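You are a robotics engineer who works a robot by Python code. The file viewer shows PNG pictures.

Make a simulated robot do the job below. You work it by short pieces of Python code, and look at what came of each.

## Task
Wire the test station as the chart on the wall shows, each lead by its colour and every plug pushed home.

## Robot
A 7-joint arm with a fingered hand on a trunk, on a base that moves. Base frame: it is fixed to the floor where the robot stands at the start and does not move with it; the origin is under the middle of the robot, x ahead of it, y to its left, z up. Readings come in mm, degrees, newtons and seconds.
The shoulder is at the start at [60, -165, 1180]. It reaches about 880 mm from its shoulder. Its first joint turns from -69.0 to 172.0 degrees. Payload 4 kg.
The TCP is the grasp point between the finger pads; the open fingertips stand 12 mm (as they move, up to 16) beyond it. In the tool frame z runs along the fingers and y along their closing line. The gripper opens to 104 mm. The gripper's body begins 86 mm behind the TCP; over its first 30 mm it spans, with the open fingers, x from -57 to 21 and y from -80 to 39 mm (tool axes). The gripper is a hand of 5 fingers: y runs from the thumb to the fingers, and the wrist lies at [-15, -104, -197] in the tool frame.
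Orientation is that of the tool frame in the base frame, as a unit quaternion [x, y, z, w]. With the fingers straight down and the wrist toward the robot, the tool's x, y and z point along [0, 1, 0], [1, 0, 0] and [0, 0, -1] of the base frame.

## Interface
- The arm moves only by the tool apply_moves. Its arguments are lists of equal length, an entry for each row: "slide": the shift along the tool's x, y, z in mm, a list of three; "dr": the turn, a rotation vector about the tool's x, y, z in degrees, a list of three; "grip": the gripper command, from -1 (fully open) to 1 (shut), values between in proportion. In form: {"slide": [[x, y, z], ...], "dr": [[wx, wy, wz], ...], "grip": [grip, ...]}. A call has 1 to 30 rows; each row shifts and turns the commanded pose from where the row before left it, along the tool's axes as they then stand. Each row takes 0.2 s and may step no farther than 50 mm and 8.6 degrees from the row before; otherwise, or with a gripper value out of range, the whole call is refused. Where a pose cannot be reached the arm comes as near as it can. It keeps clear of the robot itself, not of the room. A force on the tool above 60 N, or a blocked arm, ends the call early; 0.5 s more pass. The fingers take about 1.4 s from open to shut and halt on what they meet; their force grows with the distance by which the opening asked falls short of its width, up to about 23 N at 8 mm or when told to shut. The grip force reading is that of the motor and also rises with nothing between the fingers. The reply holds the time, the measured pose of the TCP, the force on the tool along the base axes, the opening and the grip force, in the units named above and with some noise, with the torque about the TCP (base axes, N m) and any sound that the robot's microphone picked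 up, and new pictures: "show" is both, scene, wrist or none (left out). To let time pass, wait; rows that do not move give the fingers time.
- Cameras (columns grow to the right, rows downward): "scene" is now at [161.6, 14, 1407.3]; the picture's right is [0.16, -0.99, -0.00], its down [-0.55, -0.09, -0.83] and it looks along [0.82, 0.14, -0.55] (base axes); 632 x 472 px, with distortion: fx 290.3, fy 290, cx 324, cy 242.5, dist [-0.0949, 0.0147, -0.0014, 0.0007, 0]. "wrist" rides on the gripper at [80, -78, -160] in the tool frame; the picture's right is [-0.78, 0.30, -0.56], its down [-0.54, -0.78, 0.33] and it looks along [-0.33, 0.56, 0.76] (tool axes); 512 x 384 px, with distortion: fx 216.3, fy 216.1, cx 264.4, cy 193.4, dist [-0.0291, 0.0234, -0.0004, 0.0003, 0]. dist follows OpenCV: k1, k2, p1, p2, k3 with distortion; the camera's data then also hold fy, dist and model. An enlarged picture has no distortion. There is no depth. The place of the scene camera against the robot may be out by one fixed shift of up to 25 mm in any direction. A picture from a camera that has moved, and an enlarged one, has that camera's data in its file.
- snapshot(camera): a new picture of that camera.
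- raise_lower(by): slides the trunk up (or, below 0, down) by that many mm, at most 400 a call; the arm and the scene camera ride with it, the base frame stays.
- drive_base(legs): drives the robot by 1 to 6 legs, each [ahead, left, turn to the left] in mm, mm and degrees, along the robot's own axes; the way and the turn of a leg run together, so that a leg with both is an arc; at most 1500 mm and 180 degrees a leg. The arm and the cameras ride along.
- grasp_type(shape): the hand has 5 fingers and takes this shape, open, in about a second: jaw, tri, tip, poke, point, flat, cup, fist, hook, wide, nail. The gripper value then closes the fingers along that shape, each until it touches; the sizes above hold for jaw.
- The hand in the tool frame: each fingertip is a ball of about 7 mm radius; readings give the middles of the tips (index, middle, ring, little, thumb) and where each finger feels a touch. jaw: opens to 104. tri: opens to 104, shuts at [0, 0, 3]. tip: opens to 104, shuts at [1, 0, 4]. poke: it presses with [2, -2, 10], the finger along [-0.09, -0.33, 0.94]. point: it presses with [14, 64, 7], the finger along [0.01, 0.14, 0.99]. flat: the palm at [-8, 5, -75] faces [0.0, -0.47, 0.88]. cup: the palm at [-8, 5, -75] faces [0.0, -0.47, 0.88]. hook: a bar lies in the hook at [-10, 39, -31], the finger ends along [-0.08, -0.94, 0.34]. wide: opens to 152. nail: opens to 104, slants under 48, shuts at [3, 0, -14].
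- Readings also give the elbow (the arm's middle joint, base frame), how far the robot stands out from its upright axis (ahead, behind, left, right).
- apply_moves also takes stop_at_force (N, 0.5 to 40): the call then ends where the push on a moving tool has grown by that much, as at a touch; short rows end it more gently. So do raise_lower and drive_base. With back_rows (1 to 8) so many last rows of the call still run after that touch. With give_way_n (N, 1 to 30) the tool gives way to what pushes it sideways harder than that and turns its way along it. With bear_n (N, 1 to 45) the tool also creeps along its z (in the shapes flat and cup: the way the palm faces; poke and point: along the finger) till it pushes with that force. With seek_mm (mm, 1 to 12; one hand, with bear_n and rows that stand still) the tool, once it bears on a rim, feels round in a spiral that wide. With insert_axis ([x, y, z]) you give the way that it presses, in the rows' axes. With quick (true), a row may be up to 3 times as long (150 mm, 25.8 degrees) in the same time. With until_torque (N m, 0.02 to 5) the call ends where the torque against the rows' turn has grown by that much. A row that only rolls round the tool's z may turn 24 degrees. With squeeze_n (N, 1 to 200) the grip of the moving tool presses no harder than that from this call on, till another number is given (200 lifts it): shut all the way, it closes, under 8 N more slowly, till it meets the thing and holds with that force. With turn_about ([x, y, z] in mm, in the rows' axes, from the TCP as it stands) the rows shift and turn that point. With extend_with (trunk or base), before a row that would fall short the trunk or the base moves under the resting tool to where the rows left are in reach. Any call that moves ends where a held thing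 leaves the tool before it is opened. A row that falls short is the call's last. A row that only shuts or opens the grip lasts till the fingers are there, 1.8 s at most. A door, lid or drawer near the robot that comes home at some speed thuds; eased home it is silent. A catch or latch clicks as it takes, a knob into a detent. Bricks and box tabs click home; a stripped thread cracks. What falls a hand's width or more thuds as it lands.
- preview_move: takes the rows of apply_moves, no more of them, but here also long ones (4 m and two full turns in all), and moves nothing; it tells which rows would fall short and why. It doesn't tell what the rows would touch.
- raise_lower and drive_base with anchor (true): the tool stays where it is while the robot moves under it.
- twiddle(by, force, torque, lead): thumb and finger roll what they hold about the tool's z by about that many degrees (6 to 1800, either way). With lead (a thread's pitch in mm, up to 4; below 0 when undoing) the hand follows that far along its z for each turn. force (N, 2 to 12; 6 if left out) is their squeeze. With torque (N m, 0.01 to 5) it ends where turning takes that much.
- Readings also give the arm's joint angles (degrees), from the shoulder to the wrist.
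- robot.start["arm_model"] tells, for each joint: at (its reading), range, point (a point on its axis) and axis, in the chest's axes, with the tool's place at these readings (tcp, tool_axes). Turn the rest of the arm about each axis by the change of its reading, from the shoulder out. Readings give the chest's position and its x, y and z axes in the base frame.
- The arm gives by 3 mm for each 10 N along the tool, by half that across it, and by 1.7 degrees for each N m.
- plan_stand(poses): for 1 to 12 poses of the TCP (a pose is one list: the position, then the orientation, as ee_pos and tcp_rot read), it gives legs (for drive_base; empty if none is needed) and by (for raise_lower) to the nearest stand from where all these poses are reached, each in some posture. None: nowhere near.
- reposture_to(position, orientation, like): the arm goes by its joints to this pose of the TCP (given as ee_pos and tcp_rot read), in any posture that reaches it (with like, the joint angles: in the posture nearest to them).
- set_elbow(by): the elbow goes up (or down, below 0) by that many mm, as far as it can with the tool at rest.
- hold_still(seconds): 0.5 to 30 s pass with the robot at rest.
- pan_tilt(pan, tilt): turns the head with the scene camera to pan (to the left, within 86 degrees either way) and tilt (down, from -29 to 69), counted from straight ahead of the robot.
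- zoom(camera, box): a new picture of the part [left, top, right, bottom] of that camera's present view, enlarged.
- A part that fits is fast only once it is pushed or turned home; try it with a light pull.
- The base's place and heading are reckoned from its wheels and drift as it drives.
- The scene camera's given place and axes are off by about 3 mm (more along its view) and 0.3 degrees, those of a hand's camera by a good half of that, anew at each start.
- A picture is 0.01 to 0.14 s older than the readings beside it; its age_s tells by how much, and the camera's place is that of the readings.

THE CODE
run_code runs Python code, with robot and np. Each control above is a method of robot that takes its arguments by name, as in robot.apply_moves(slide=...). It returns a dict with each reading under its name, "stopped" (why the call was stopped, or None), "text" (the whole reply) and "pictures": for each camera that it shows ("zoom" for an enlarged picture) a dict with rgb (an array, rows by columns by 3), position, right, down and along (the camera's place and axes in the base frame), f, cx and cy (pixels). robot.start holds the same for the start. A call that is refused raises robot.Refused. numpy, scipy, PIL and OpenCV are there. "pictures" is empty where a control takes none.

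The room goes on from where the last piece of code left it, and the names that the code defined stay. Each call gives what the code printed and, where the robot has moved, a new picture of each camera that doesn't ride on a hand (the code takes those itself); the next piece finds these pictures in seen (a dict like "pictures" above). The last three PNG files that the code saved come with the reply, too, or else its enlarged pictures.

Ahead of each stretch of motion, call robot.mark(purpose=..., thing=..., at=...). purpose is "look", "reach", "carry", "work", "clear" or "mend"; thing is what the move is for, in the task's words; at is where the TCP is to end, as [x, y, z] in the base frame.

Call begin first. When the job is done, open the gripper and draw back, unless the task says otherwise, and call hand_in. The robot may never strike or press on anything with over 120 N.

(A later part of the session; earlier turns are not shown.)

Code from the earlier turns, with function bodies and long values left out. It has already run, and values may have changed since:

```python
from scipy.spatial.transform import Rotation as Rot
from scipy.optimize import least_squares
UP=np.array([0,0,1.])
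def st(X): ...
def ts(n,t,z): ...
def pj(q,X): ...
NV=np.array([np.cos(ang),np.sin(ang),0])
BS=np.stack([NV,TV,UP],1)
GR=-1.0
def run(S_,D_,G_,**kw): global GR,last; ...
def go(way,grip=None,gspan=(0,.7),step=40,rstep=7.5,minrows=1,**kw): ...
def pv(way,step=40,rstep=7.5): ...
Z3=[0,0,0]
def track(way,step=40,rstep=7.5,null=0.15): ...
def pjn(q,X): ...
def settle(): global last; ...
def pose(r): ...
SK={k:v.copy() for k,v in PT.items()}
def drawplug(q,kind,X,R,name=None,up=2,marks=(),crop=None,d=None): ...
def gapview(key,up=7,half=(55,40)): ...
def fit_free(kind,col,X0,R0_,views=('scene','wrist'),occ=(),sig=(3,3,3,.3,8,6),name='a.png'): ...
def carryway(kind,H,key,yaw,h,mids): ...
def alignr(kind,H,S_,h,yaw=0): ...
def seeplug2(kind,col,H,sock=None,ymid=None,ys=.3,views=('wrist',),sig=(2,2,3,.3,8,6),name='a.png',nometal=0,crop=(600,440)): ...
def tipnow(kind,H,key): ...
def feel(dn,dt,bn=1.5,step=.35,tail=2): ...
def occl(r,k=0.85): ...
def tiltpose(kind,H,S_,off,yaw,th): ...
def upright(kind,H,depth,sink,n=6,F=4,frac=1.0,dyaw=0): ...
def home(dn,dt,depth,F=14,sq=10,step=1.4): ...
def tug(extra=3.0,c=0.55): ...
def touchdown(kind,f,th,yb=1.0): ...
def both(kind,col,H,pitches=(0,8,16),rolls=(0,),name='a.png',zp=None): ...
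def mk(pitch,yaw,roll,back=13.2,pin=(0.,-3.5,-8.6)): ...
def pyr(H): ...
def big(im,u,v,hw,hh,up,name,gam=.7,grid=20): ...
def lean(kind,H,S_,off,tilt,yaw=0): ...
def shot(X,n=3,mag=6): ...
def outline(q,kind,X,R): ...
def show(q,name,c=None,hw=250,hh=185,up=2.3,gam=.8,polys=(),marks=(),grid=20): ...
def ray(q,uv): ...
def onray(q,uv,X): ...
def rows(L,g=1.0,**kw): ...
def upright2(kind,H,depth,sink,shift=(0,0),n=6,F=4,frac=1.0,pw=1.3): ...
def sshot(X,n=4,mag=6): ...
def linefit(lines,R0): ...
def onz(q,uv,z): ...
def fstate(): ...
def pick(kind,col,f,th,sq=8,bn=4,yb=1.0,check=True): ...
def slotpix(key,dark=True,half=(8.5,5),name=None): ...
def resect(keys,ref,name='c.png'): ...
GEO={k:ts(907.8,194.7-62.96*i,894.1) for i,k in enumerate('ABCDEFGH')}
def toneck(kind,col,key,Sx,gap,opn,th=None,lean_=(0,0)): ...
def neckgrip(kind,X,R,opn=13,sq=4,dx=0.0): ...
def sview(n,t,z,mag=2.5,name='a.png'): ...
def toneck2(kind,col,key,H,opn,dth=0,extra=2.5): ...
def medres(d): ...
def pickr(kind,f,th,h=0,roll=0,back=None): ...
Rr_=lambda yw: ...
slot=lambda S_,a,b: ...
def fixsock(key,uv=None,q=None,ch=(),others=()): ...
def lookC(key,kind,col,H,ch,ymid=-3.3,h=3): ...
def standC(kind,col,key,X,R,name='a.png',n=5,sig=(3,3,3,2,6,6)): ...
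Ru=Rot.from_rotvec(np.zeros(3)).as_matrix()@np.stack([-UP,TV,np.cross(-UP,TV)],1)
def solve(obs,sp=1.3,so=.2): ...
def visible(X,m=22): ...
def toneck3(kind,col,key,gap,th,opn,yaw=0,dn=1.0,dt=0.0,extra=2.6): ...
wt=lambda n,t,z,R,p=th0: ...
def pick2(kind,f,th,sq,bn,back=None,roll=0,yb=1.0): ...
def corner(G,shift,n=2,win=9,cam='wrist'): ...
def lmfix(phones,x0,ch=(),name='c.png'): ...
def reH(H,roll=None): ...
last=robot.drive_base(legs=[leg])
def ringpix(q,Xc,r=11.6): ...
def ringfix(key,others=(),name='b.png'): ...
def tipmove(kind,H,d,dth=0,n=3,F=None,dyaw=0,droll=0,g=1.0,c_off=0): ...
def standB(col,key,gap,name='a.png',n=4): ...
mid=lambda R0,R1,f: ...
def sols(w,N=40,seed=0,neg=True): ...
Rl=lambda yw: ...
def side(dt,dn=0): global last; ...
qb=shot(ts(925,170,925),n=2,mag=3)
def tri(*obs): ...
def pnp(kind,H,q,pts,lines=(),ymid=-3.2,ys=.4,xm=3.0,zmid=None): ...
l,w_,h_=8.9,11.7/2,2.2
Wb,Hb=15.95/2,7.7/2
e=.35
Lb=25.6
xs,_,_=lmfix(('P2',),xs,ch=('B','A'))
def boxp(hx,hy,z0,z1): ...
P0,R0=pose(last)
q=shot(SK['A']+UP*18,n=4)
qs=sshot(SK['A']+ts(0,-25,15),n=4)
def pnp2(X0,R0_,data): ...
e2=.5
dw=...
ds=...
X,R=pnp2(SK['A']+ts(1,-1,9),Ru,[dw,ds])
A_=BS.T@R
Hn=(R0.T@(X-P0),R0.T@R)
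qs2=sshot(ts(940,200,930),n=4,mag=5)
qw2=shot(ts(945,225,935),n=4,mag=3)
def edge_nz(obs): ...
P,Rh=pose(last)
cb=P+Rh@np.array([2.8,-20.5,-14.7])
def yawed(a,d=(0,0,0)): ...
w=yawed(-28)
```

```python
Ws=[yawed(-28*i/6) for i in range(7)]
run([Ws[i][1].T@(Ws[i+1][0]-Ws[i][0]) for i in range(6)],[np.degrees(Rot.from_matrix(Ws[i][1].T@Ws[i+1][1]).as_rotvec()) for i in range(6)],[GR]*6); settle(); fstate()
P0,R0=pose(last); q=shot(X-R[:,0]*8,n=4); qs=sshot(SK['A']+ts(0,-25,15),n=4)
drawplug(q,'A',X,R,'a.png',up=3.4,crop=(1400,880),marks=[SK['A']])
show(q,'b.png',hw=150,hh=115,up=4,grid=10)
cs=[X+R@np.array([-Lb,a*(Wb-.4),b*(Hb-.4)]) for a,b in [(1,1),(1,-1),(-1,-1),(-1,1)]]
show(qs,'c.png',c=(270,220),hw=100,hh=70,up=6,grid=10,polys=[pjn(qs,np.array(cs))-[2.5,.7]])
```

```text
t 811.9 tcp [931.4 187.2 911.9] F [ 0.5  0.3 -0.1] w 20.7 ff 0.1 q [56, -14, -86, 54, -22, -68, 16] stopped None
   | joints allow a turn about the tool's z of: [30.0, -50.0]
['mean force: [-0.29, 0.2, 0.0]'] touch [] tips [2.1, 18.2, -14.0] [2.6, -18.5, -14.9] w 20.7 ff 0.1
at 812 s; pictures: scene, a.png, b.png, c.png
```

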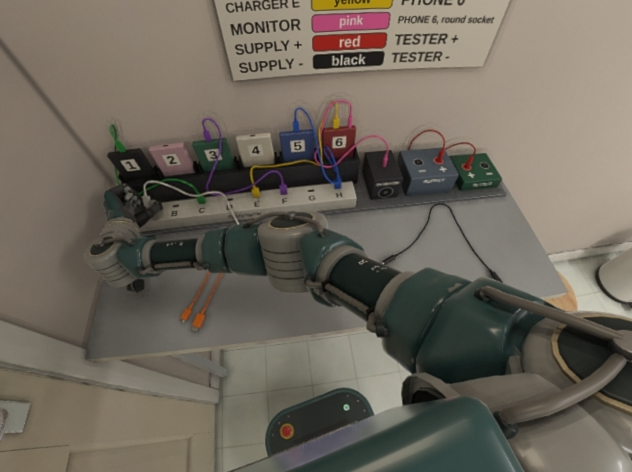

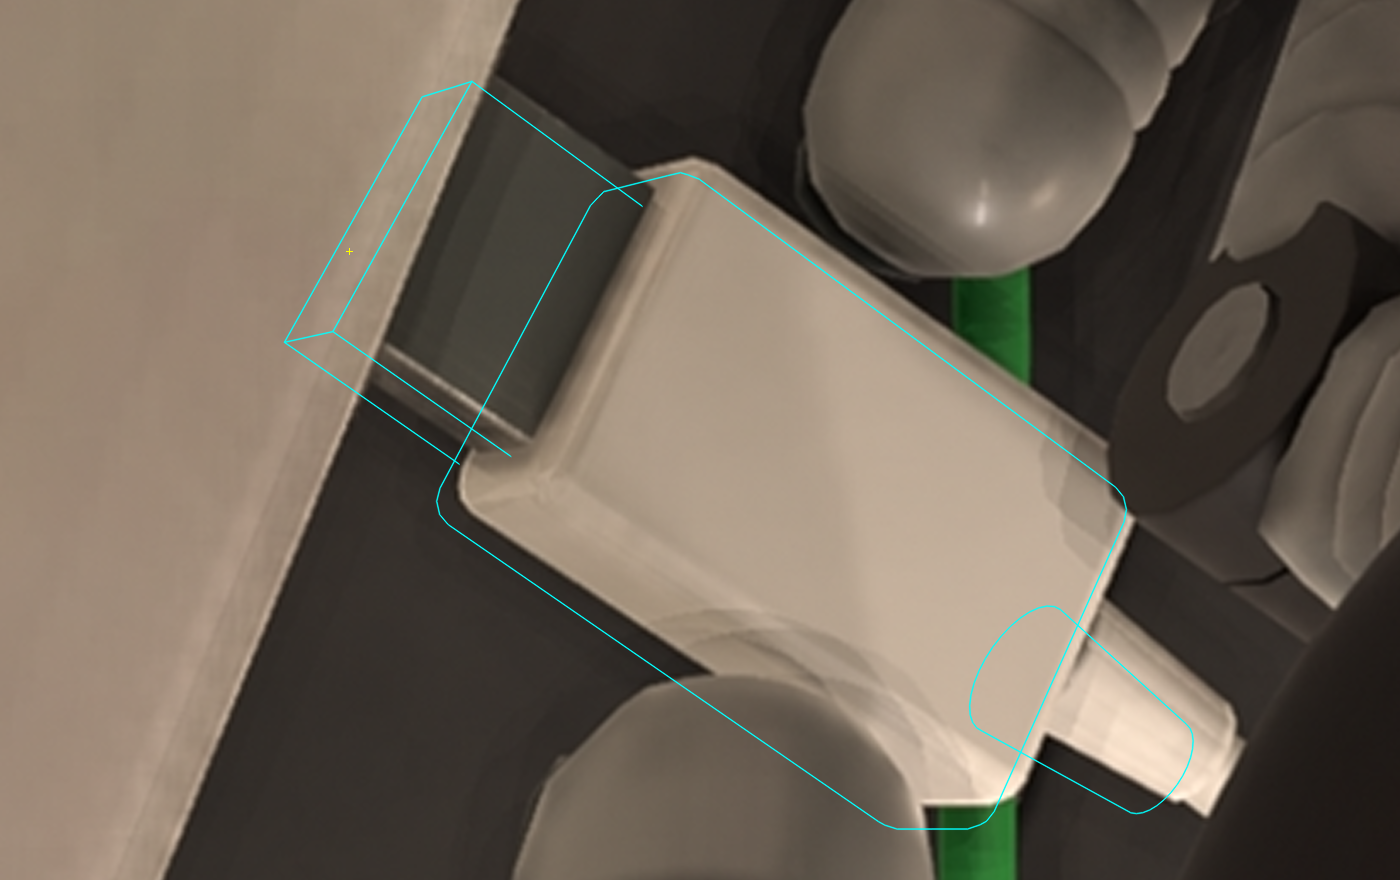

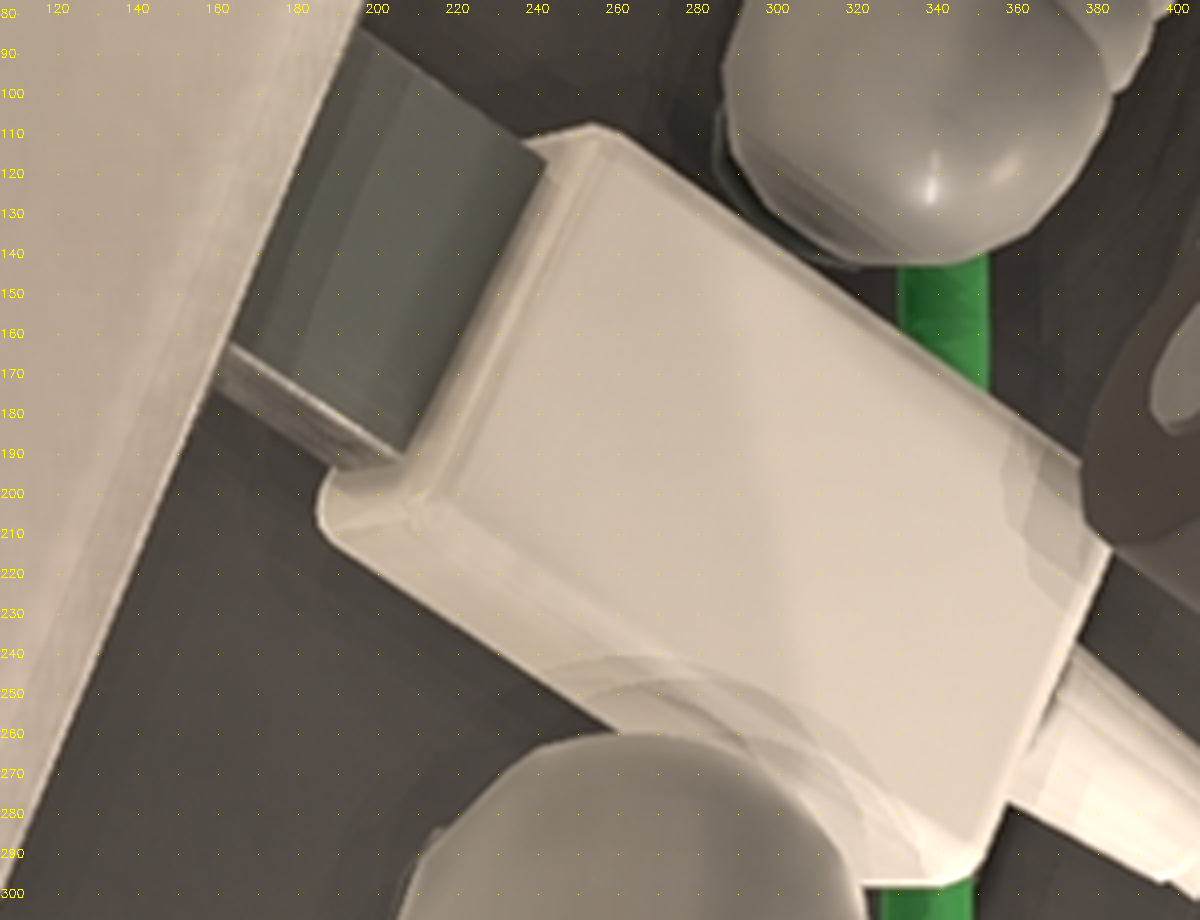

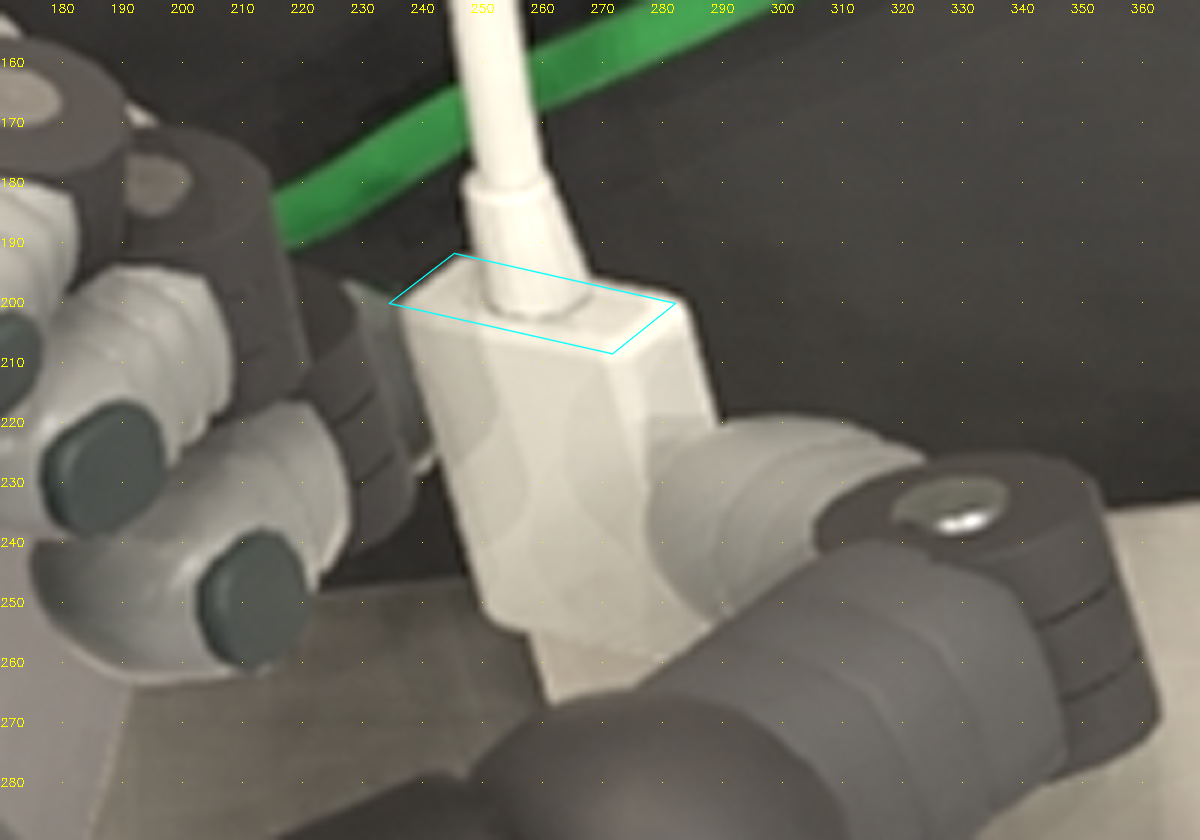

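```python
dw=(q,[((0,-w_,-h_),(206,191)),((0,w_,-h_),(242.5,116.5))],[((0,Wb-e,-Hb+e),(-20,Wb-e,-Hb+e),[(263,111),(374,190.5)]),((0,-Wb+e,Hb-e),(-20,-Wb+e,Hb-e),[(191,214),(258,257.5)]),
          ((0,w_,-h_),(8,w_,-h_),[(196,83.5),(235,111)]),((0,-w_,-h_),(8,-w_,-h_),[(164,162.5)]),((0,-w_,h_),(8,-w_,h_),[(159,173.5),(188,192.5)]),
          ((-Lb+e,-5,-Hb+e),(-Lb+e,5,-Hb+e),[(382.5,217),(353,287)])],np.zeros(2),.7)
X2,R2=pnp2(X,R,[dw,ds]); A_=BS.T@R2
print('tip',st(X2+R2[:,0]*l-SK['A']),'axis n,t',A_[:2,0]*57.3,'yaw',-A_[0,1]*57.3)
Hn=(R0.T@(X2-P0),R0.T@R2); print('in tool',Hn[0],pyr(Hn),'at pinch',Hn[0]+Hn[1][:,0]*(2.4-Hn[0][0])/Hn[1][0,0])
```

```text
res [-0.4 -0.2  1.1  2.  -2.1 -5.2  0.4 -3.  -0.4  1.  -1.1 -1.6 -0.1  1.6  2.7 -4.6 -1.  -5.  -0.1 -5.1  0.8 -4.1 -1.1 -3.8 -0.9  4.9]
tip [0.1 2.6 0.9] axis n,t [-16.   12.6] yaw -19.268158983578534
in tool [ 16.1  -2.4 -13. ] [-1.1  3.5 -7.9] at pinch [  2.4  -3.3 -12.8]
at 812 s; pictures: none, as the robot has not moved
```

```python
P,Rh=pose(last); cb=P+Rh@np.array([2.5,-18,-14.3]); ay=Rh[:,1]
def pit(a): Q=Rot.from_rotvec(ay*np.radians(a)).as_matrix(); return (cb+Q@(P-cb),Q@Rh)
print(np.degrees(np.arcsin(-pit(17)[1][2,2])))
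Ws=[pit(17*i/4) for i in range(5)]; pv([Ws[-1]])
run([Ws[i][1].T@(Ws[i+1][0]-Ws[i][0]) for i in range(4)],[np.degrees(Rot.from_matrix(Ws[i][1].T@Ws[i+1][1]).as_rotvec()) for i in range(4)],[GR]*4); settle()
P0,R0=pose(last); q=shot(X2-R2[:,0]*8,n=3); qs=sshot(SK['A']+ts(0,-25,15),n=3)
Hn=(R0.T@(X2-P0),R0.T@R2); print('in tool',Hn[0],pyr(Hn),'at pinch',Hn[0]+Hn[1][:,0]*(2.4-Hn[0][0])/Hn[1][0,0])
drawplug(q,'A',X2,R2,'a.png',up=3.4,crop=(1400,880),marks=[SK['A']])
show(qs,'c.png',c=(270,220),hw=100,hh=70,up=6,grid=10,polys=[pjn(qs,np.array(cs))-[2.5,.7]])
```

```text
36.22069190399978
3 rows: every row is in reach
fingertips at the last pose, as now bent (base frame): [[832.0, 458.0, 917.0], [808.0, 440.0, 945.0], [811.0, 436.0, 963.0], [811.0, 434.0, 976.0], [825.0, 422.0, 917.0]]
t 813.7 tcp [930.6 186.7 910.7] F [-0.9  0.6 -0.4] w 20.7 ff 0.0 q [62, -11, -84, 60, -2, -66, 17] stopped None
   | joints allow a turn about the tool's z of: [40.0, -60.0]
in tool [14.1 -1.6 -9.1] [15.8  3.3 -8.1] at pinch [  2.4  -2.3 -12.4]
at 814 s; pictures: scene, a.png, c.png
```

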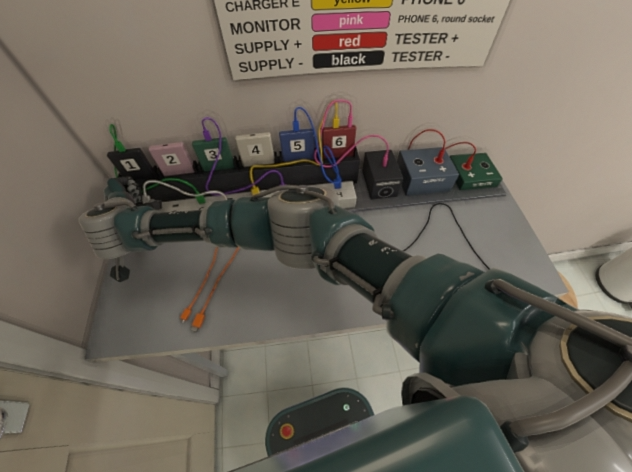

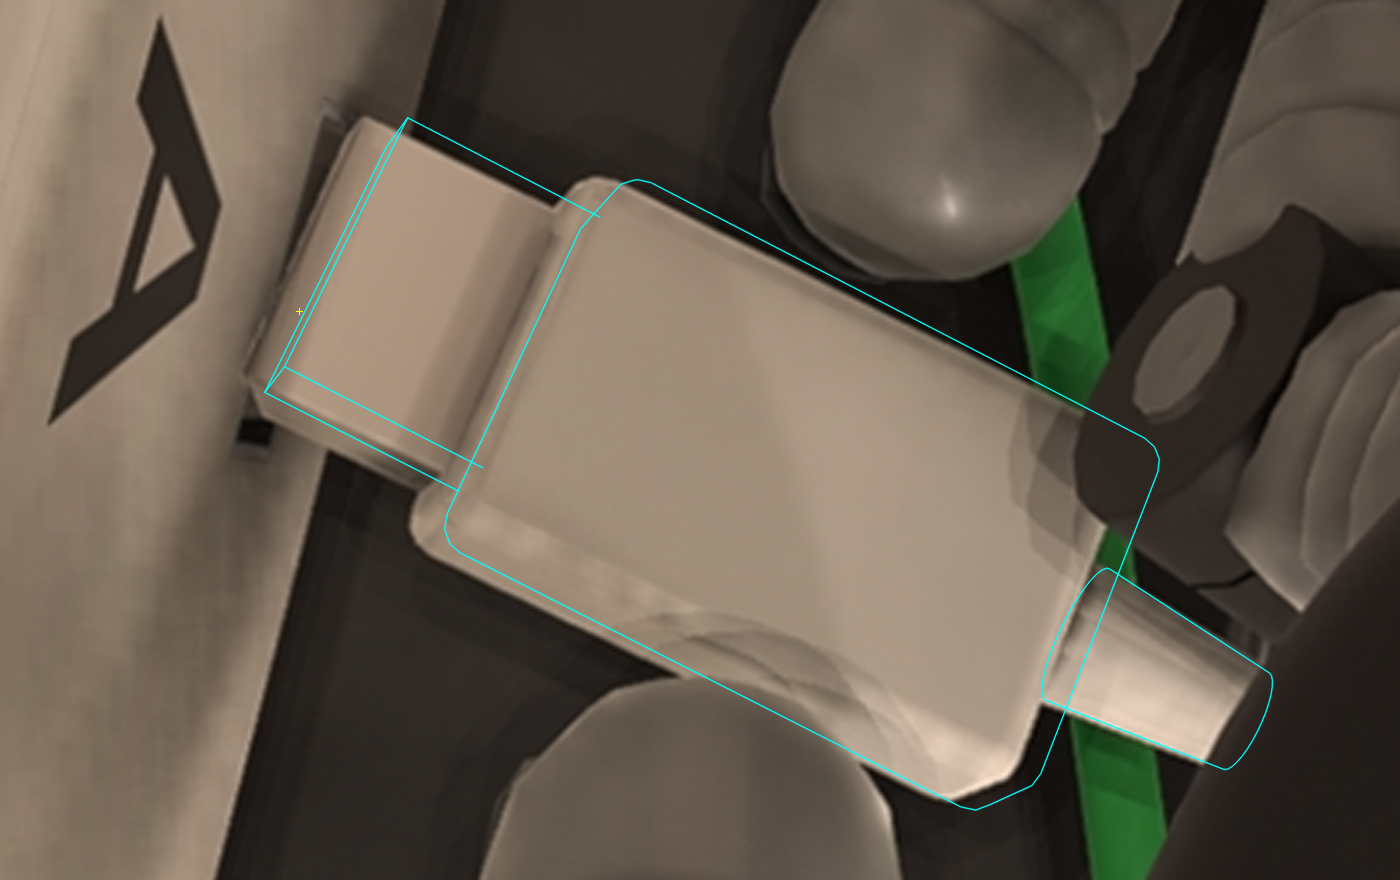

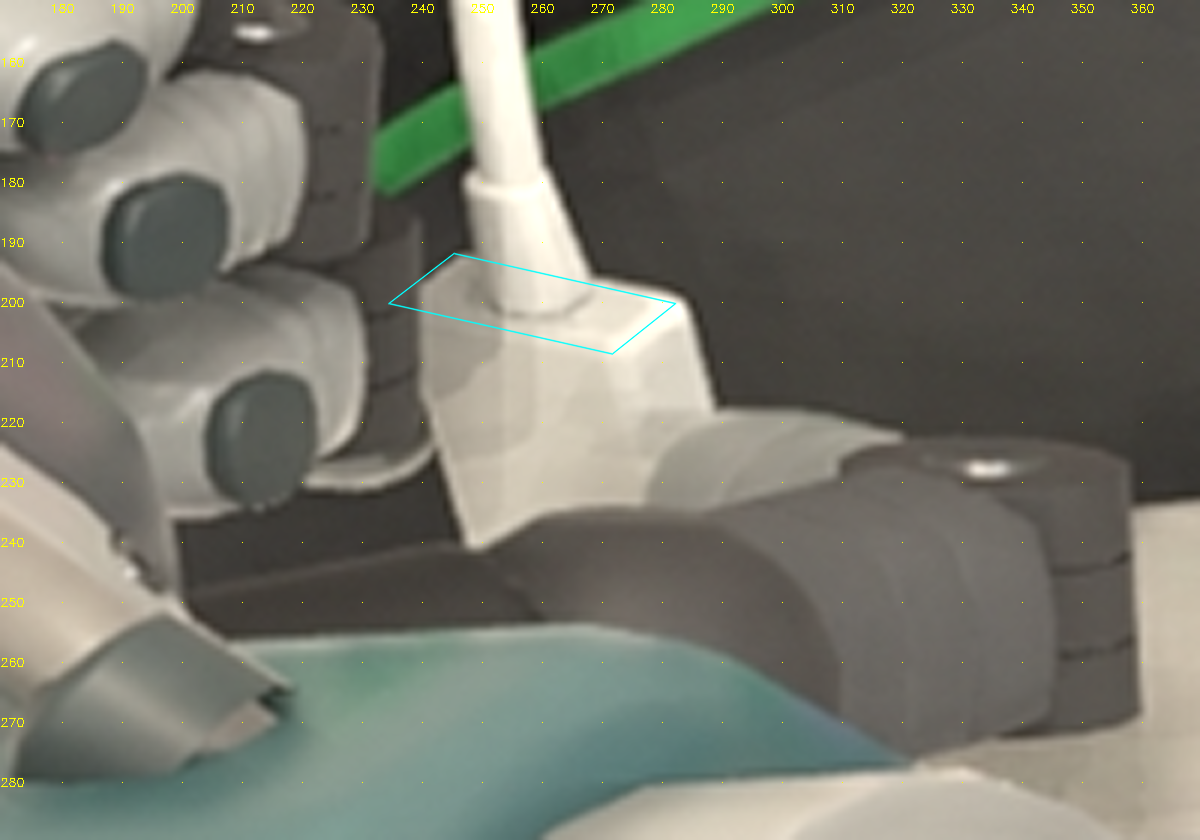

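```python
run([np.array([0,0,.8]),Z3,Z3],[Z3]*3,[GR,1,1],squeeze_n=7); settle(); fstate()
P0,R0=pose(last); q=shot(X2-R2[:,0]*3,n=5)
show(q,'b.png',hw=150,hh=115,up=4,grid=10)
```

```text
t 815.4 tcp [929.3 186.8 908.8] F [-1.3 -0.  -0.2] w 12.1 ff 7.3 q [62, -11, -84, 60, -2, -66, 17] stopped None
   | mean force: [-0.44, -0.26, -0.19]
   | touch: [[4.0, 6.3, -13.9], -, -, -, [2.8, -8.8, -15.1]]
   | joints allow a turn about the tool's z of: [40.0, -60.0]
['mean force: [-0.05, 0.04, 0.0]'] touch [[4.2, 7.3, -14.3], [3.5, -8.7, -14.9]] tips [4.3, 12.2, -14.5] [2.9, -14.7, -15.3] w 11.2 ff 6.8
at 816 s; pictures: scene, b.png
```

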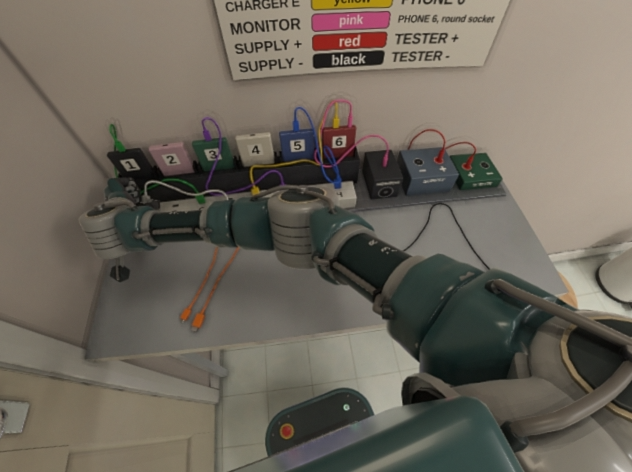

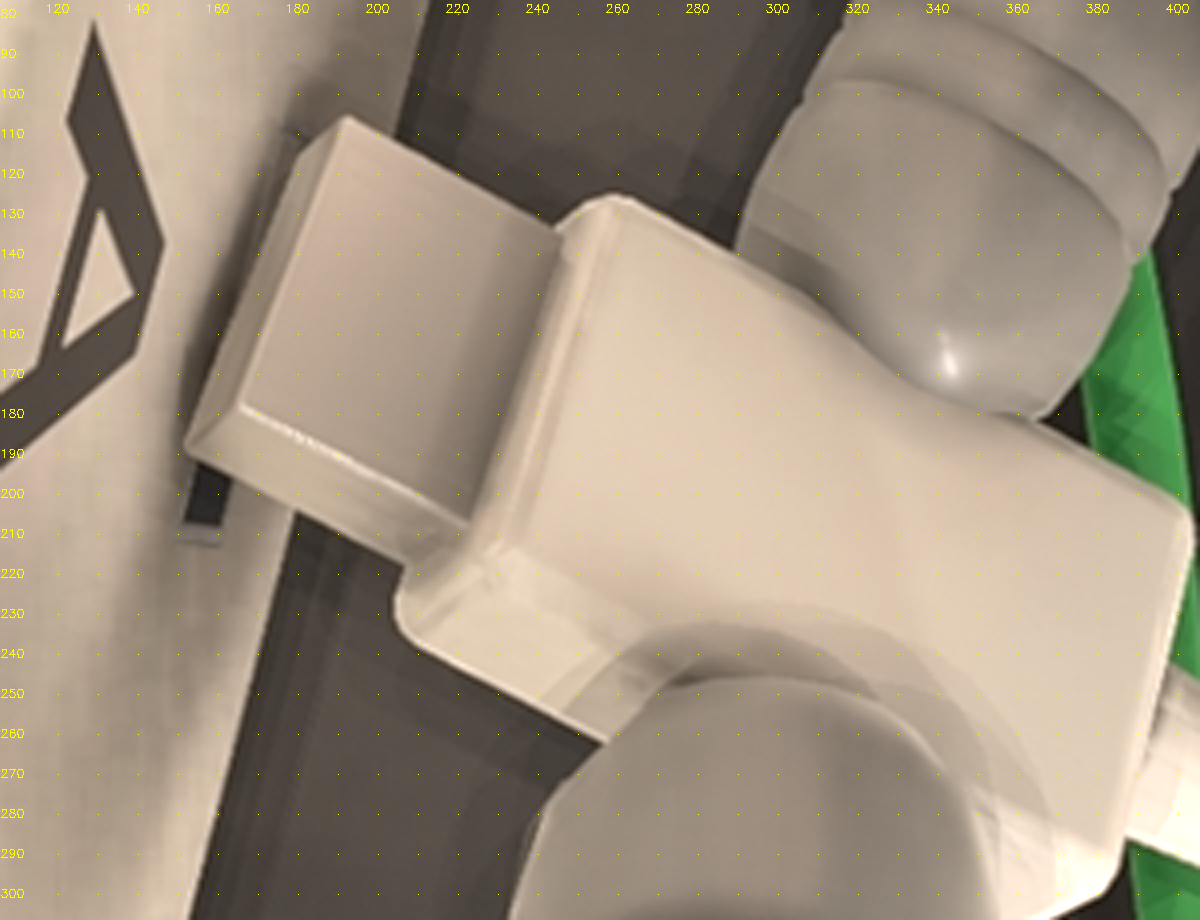

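```python
H=pnp('A',(np.array([16,-3,-12.]),mk(8,0,0)[1]),q,[((l,w_,-h_),(192.5,104.8)),((l,-w_,-h_),(164.5,177.5)),((l,-w_,h_),(151,188)),((l,w_,h_),(179.7,116)),((0,-w_,-h_),(223.5,208.5)),((0,w_,-h_),(246.7,135))],
   lines=[((0,Wb-e,-Hb+e),(-20,Wb-e,-Hb+e),[(268,127.5),(396,199)]),((0,-Wb+e,Hb-e),(-20,-Wb+e,Hb-e),[(212,239),(255,261)]),((-Lb+e,-5,-Hb+e),(-Lb+e,5,-Hb+e),[(403.5,220),(386,290)])],xm=3.5,ymid=-3.0,ys=.15)
d=tipnow('A',H,'A'); drawplug(q,'A',P0+R0@H[0],R0@H[1],'a.png',up=4,crop=(1400,880),marks=[SK['A']])
```

```text
res [ 0.2  0.1 -0.  -0.2  0.2  0.3 -0.3  0.8 -0.7 -0.5  1.7  0.3 -0.2  0.8  0.3  0.1  0.6  0.8 -0.9] 
 [ 17.   -3.3 -12.6] [ 6.6 -0.3  2.7] pinch [  3.5  -3.2 -14.2] tip [ 25.9  -3.4 -11.6] sd [0.1 0.1 0.3 0.5 0.4 0.2]
tip-socket [-6.1  3.   1.1] axis [-25.1  13. ]
at 816 s; pictures: a.png
```

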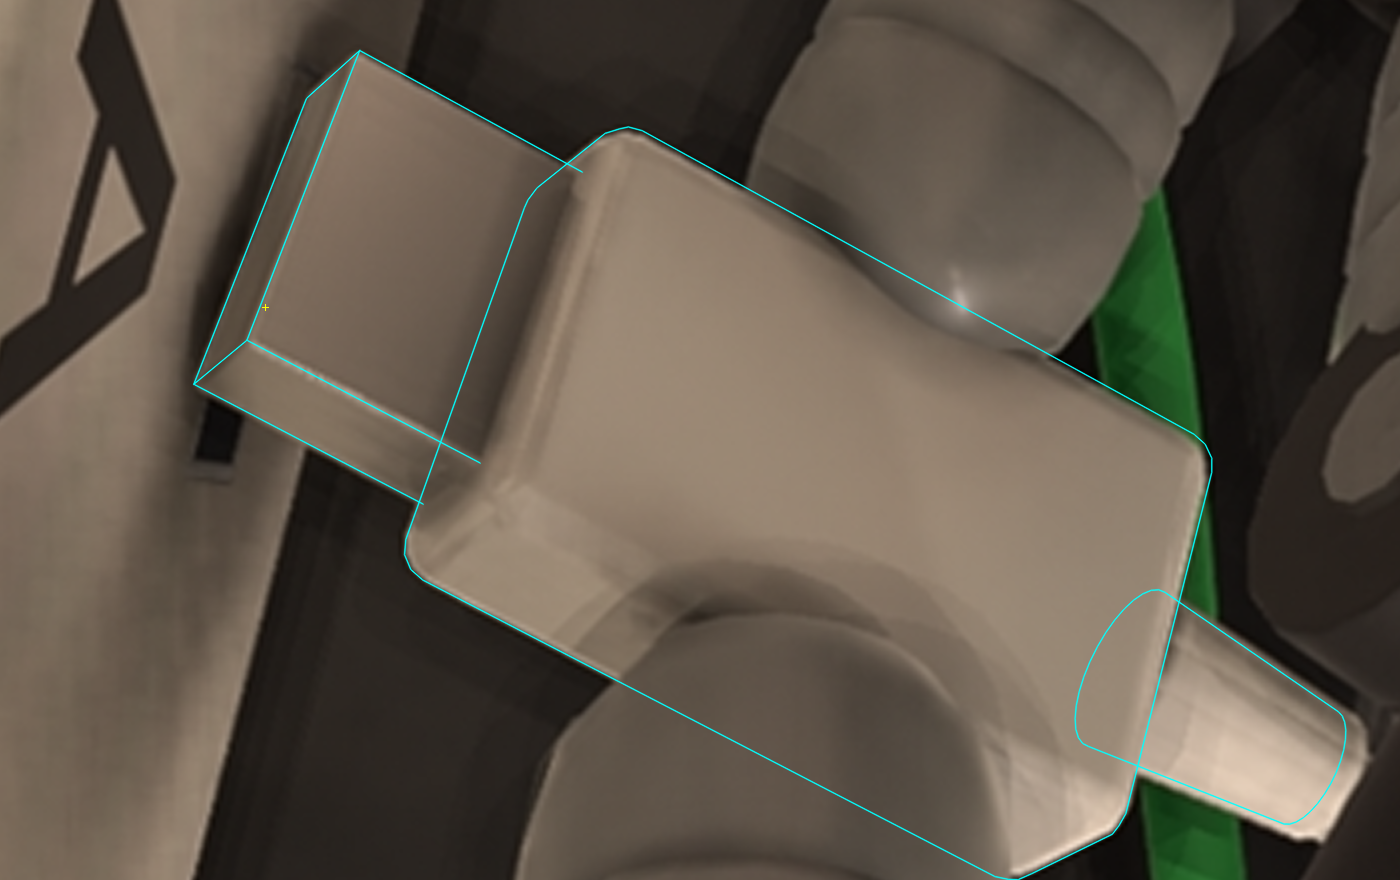

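```python
P,Rh=pose(last); w=lean('A',H,SK['A'],(-.5,0,3),18)
robot.mark(purpose='work',thing='white plug into CHARGER A',at=(SK['A']+UP*14+NV*14).tolist())
wm=lean('A',H,SK['A'],(-4,2,5.5),26,yaw=-22)
go([wm,w],step=10,rstep=5.5); settle(); fstate()
xs,_,_=lmfix(('P2',),xs,ch=('B','A')); SK['A']=GEO['A']+xs
P0,R0=pose(last); q=shot(P0+R0@(H[0]-H[1][:,0]*3),n=6)
drawplug(q,'A',P0+R0@H[0],R0@H[1],'a.png',up=4,crop=(1400,880),marks=[SK['A']]); d=tipnow('A',H,'A')
show(q,'b.png',c=(220,192),hw=150,hh=115,up=4,grid=10)
```

```text
t 817.4 tcp [934.1 194.8 916.2] F [-0.1  0.1 -1. ] w 11.1 ff 6.7 q [64, 2, -92, 72, -8, -42, 11] stopped None
   | touch: [[4.0, 7.3, -13.9], -, -, -, [2.9, -7.6, -15.4]]
   | joints allow a turn about the tool's z of: [80.0, -90.0]
   rows 6 err [ 1.5 -1.   0.7] [ 0.1  0.  -0.1]
['mean force: [0.01, 0.02, -0.64]'] touch [[4.6, 8.4, -14.0], [3.3, -7.7, -15.3]] tips [4.3, 12.2, -14.5] [2.9, -14.7, -15.3] w 11.1 ff 6.8
shift [ 1.7 -0.7 -0.1] {"('P2', 0)": 0.08, "('P2', 3)": 1.28, 'B': 0.15, 'A': 1.7}
tip-socket [-0.5 -1.   3. ] axis [-17.8   0.2]
at 818 s; pictures: scene, c.png, a.png, b.png
```

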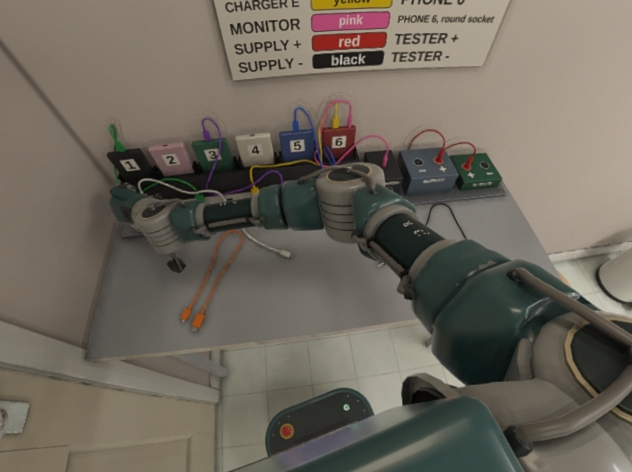

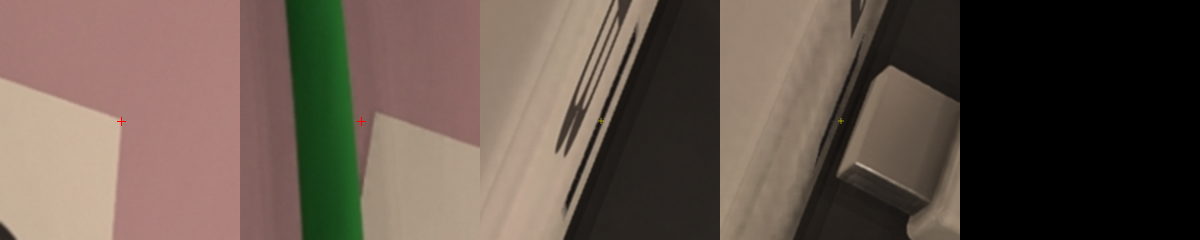

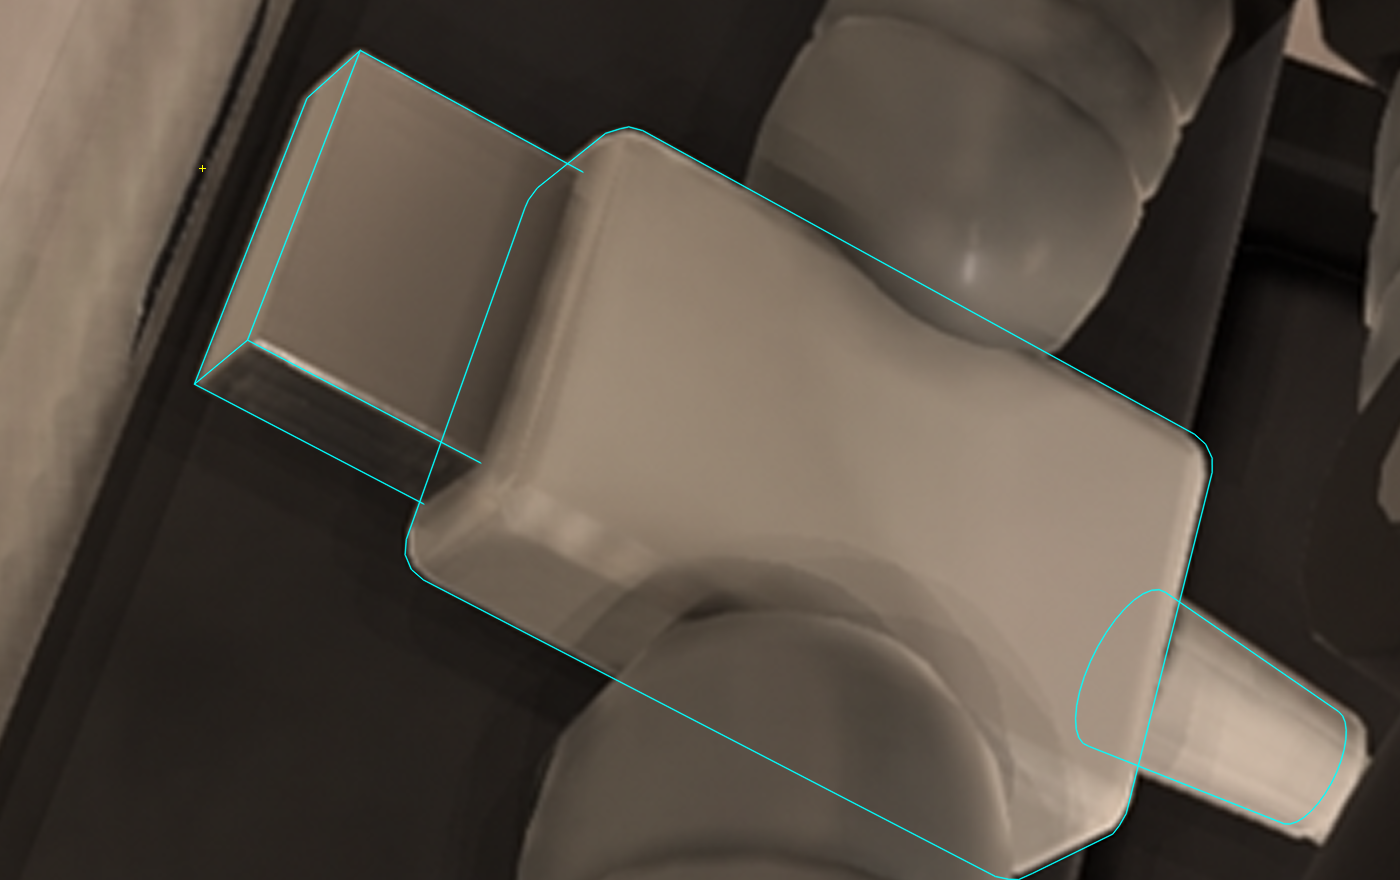

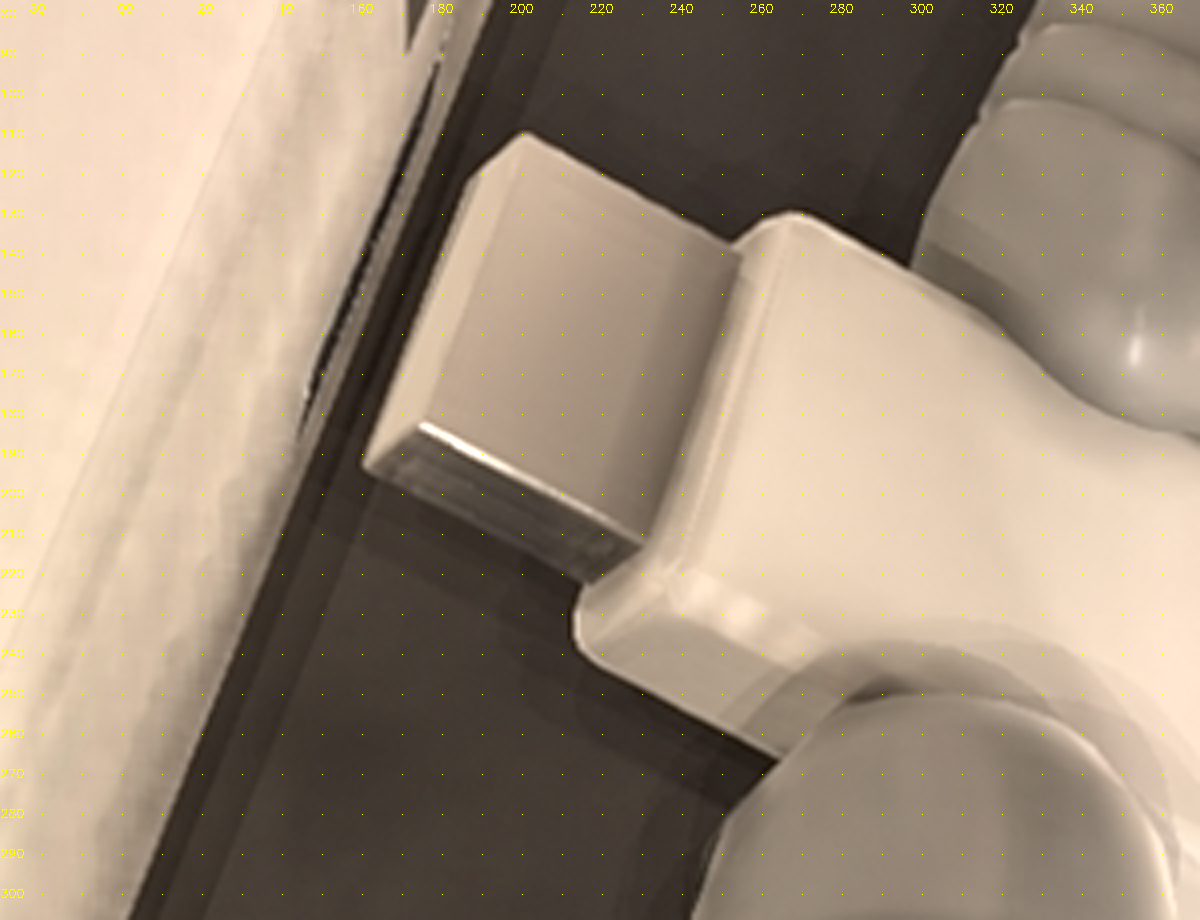

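```python
SK['A']=onray(q,(162.7,136.2),SK['A']); d=tipnow('A',H,'A')
a0,b0=-d[0]-.2,-d[1]
tipmove('A',H,[(a0,b0,-.8),(a0,b0,-1.8),(a0,b0,-2.8),(a0-.1,b0,-3.7),(a0-.3,b0,-4.6),(a0-.5,b0,-5.4)],F=2.2); settle(); fstate()
P0,R0=pose(last); q=shot(P0+R0@(H[0]-H[1][:,0]*3),n=4); d=tipnow('A',H,'A')
drawplug(q,'A',P0+R0@H[0],R0@H[1],'a.png',up=4,crop=(1400,880),marks=[SK['A']])
show(q,'b.png',c=(220,192),hw=150,hh=115,up=4,grid=10)
```

```text
tip-socket [-0.2 -1.4  3. ] axis [-17.8   0.2]
t 819.4 tcp [934.1 195.3 910.9] F [-0.3  0.5  1.4] w 11.1 ff 7.3 q [63, 2, -92, 71, -9, -41, 12] stopped None
   | touch: [[3.8, 7.3, -13.8], -, -, -, [2.6, -7.3, -15.7]]
   | joints allow a turn about the tool's z of: [80.0, -90.0]
['mean force: [0.11, 0.28, 1.77]'] touch [[4.3, 6.6, -14.6], [2.7, -7.7, -14.9]] tips [4.3, 12.2, -14.5] [3.1, -13.3, -15.0] w 10.9 ff 7.0
tip-socket [-0.5 -1.  -2.2] axis [-17.8   0.3]
at 820 s; pictures: scene, a.png, b.png
```

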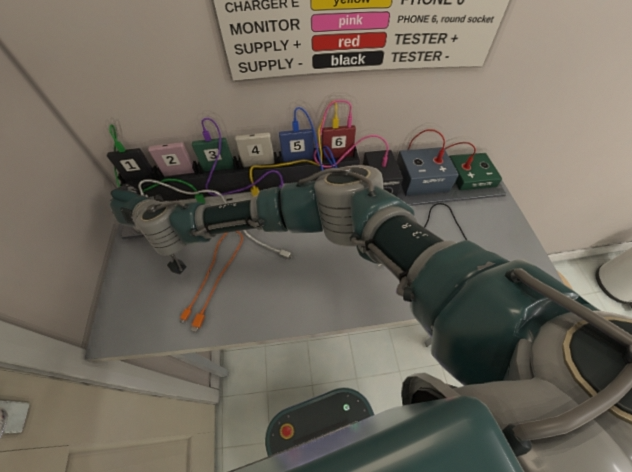

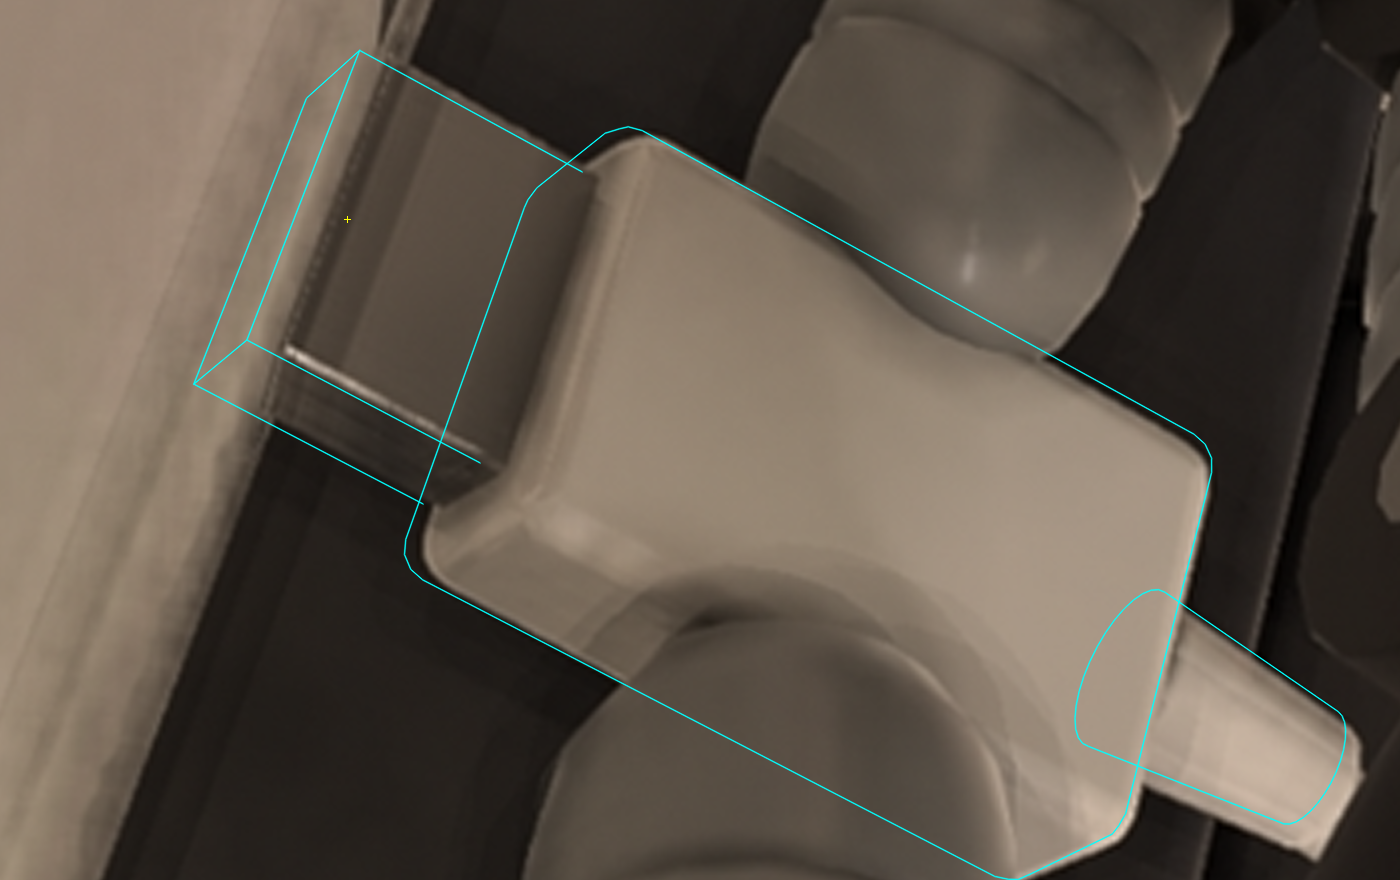

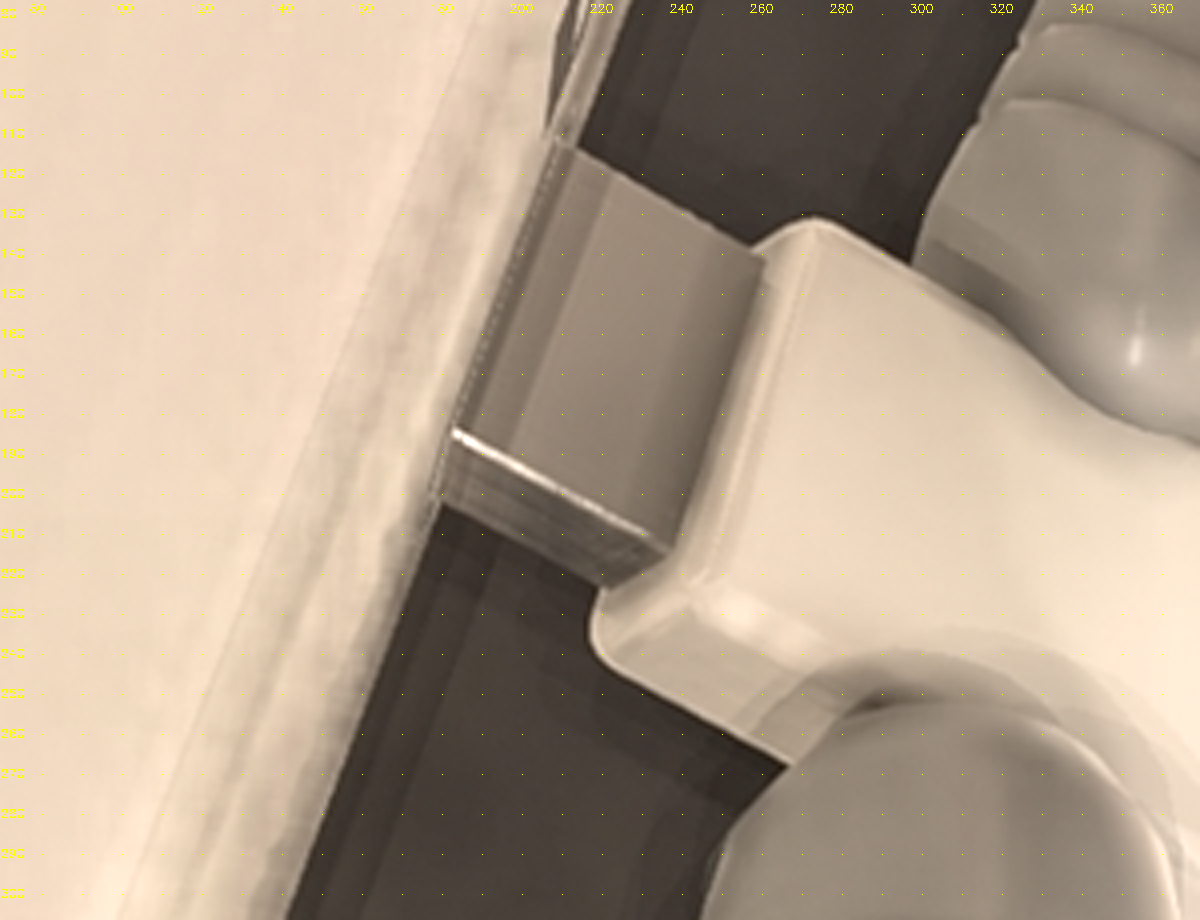

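```python
H=pnp('A',H,q,[((0,-w_,-h_),(238.3,215.7)),((0,w_,-h_),(261.5,141.5))],
   lines=[((0,Wb-e,-Hb+e),(-20,Wb-e,-Hb+e),[(281,133.5),(408,206.5)]),((0,-Wb+e,Hb-e),(-20,-Wb+e,Hb-e),[(224,245.5),(266,267.5)]),((-Lb+e,-5,-Hb+e),(-Lb+e,5,-Hb+e),[(413,222),(395,298)]),
          ((0,w_,-h_),(8,w_,-h_),[(213,113)]),((0,-w_,-h_),(8,-w_,-h_),[(183,184.3)]),((0,-w_,h_),(8,-w_,h_),[(181,203),(219,223)])],xm=3.5,ymid=-3.0,ys=.15,zmid=-14.2)
xs,_,_=lmfix(('P2',),xs,ch=('B',)); SK['A']=GEO['A']+xs
d=tipnow('A',H,'A'); Xp,Rp=P0+R0@H[0],R0@H[1]
for a in (1,-1):
    for b in (1,-1): print('corner',a,b,st(Xp+Rp@np.array([l,a*w_,b*h_])-SK['A']))
slA=[SK['A']+ts(a*2.6,b*6.4,0) for a,b in [(1,1),(1,-1),(-1,-1),(-1,1)]]
show(q,'b.png',c=(200,160),hw=75,hh=75,up=6.5,grid=10,polys=[pjn(q,np.array(slA))])
qs=sshot(SK['A']+ts(0,-25,15),n=4)
cs=[Xp+Rp@np.array([-Lb,a*(Wb-.4),b*(Hb-.4)]) for a,b in [(1,1),(1,-1),(-1,-1),(-1,1)]]; sl=[GEO['B']+xs+ts(a*2.6,b*6.4,0) for a,b in [(1,1),(1,-1),(-1,-1),(-1,1)]]
show(qs,'c.png',hw=150,hh=100,up=4.2,grid=10,polys=[pjn(qs,np.array(sl)),pjn(qs,np.array(cs))])
```

```text
res [-0.1 -0.4  0.5  0.1 -0.3 -0.4  0.9  0.5  0.4 -0.2  0.5  0.8 -0.4  0.  -0.7  0.2] 
 [ 16.6  -3.5 -13.3] [ 2.8 -1.3  2.9] pinch [  3.5  -3.2 -13.9] tip [ 25.5  -3.7 -12.9] sd [0.1 0.1 0.3 0.6 0.4 0.3]
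shift [ 1.3 -1.8 -0.3] {"('P2', 0)": 0.02, "('P2', 3)": 0.05, 'B': 0.39}
tip-socket [-1.4  0.  -1.1] axis [-21.2  -0.9]
corner 1 1 [ 0.7  5.9 -2. ]
corner 1 -1 [-3.4  5.9 -0.4]
corner -1 1 [ 0.7 -5.8 -1.8]
corner -1 -1 [-3.4 -5.8 -0.2]
at 820 s; pictures: b.png, c.png
```

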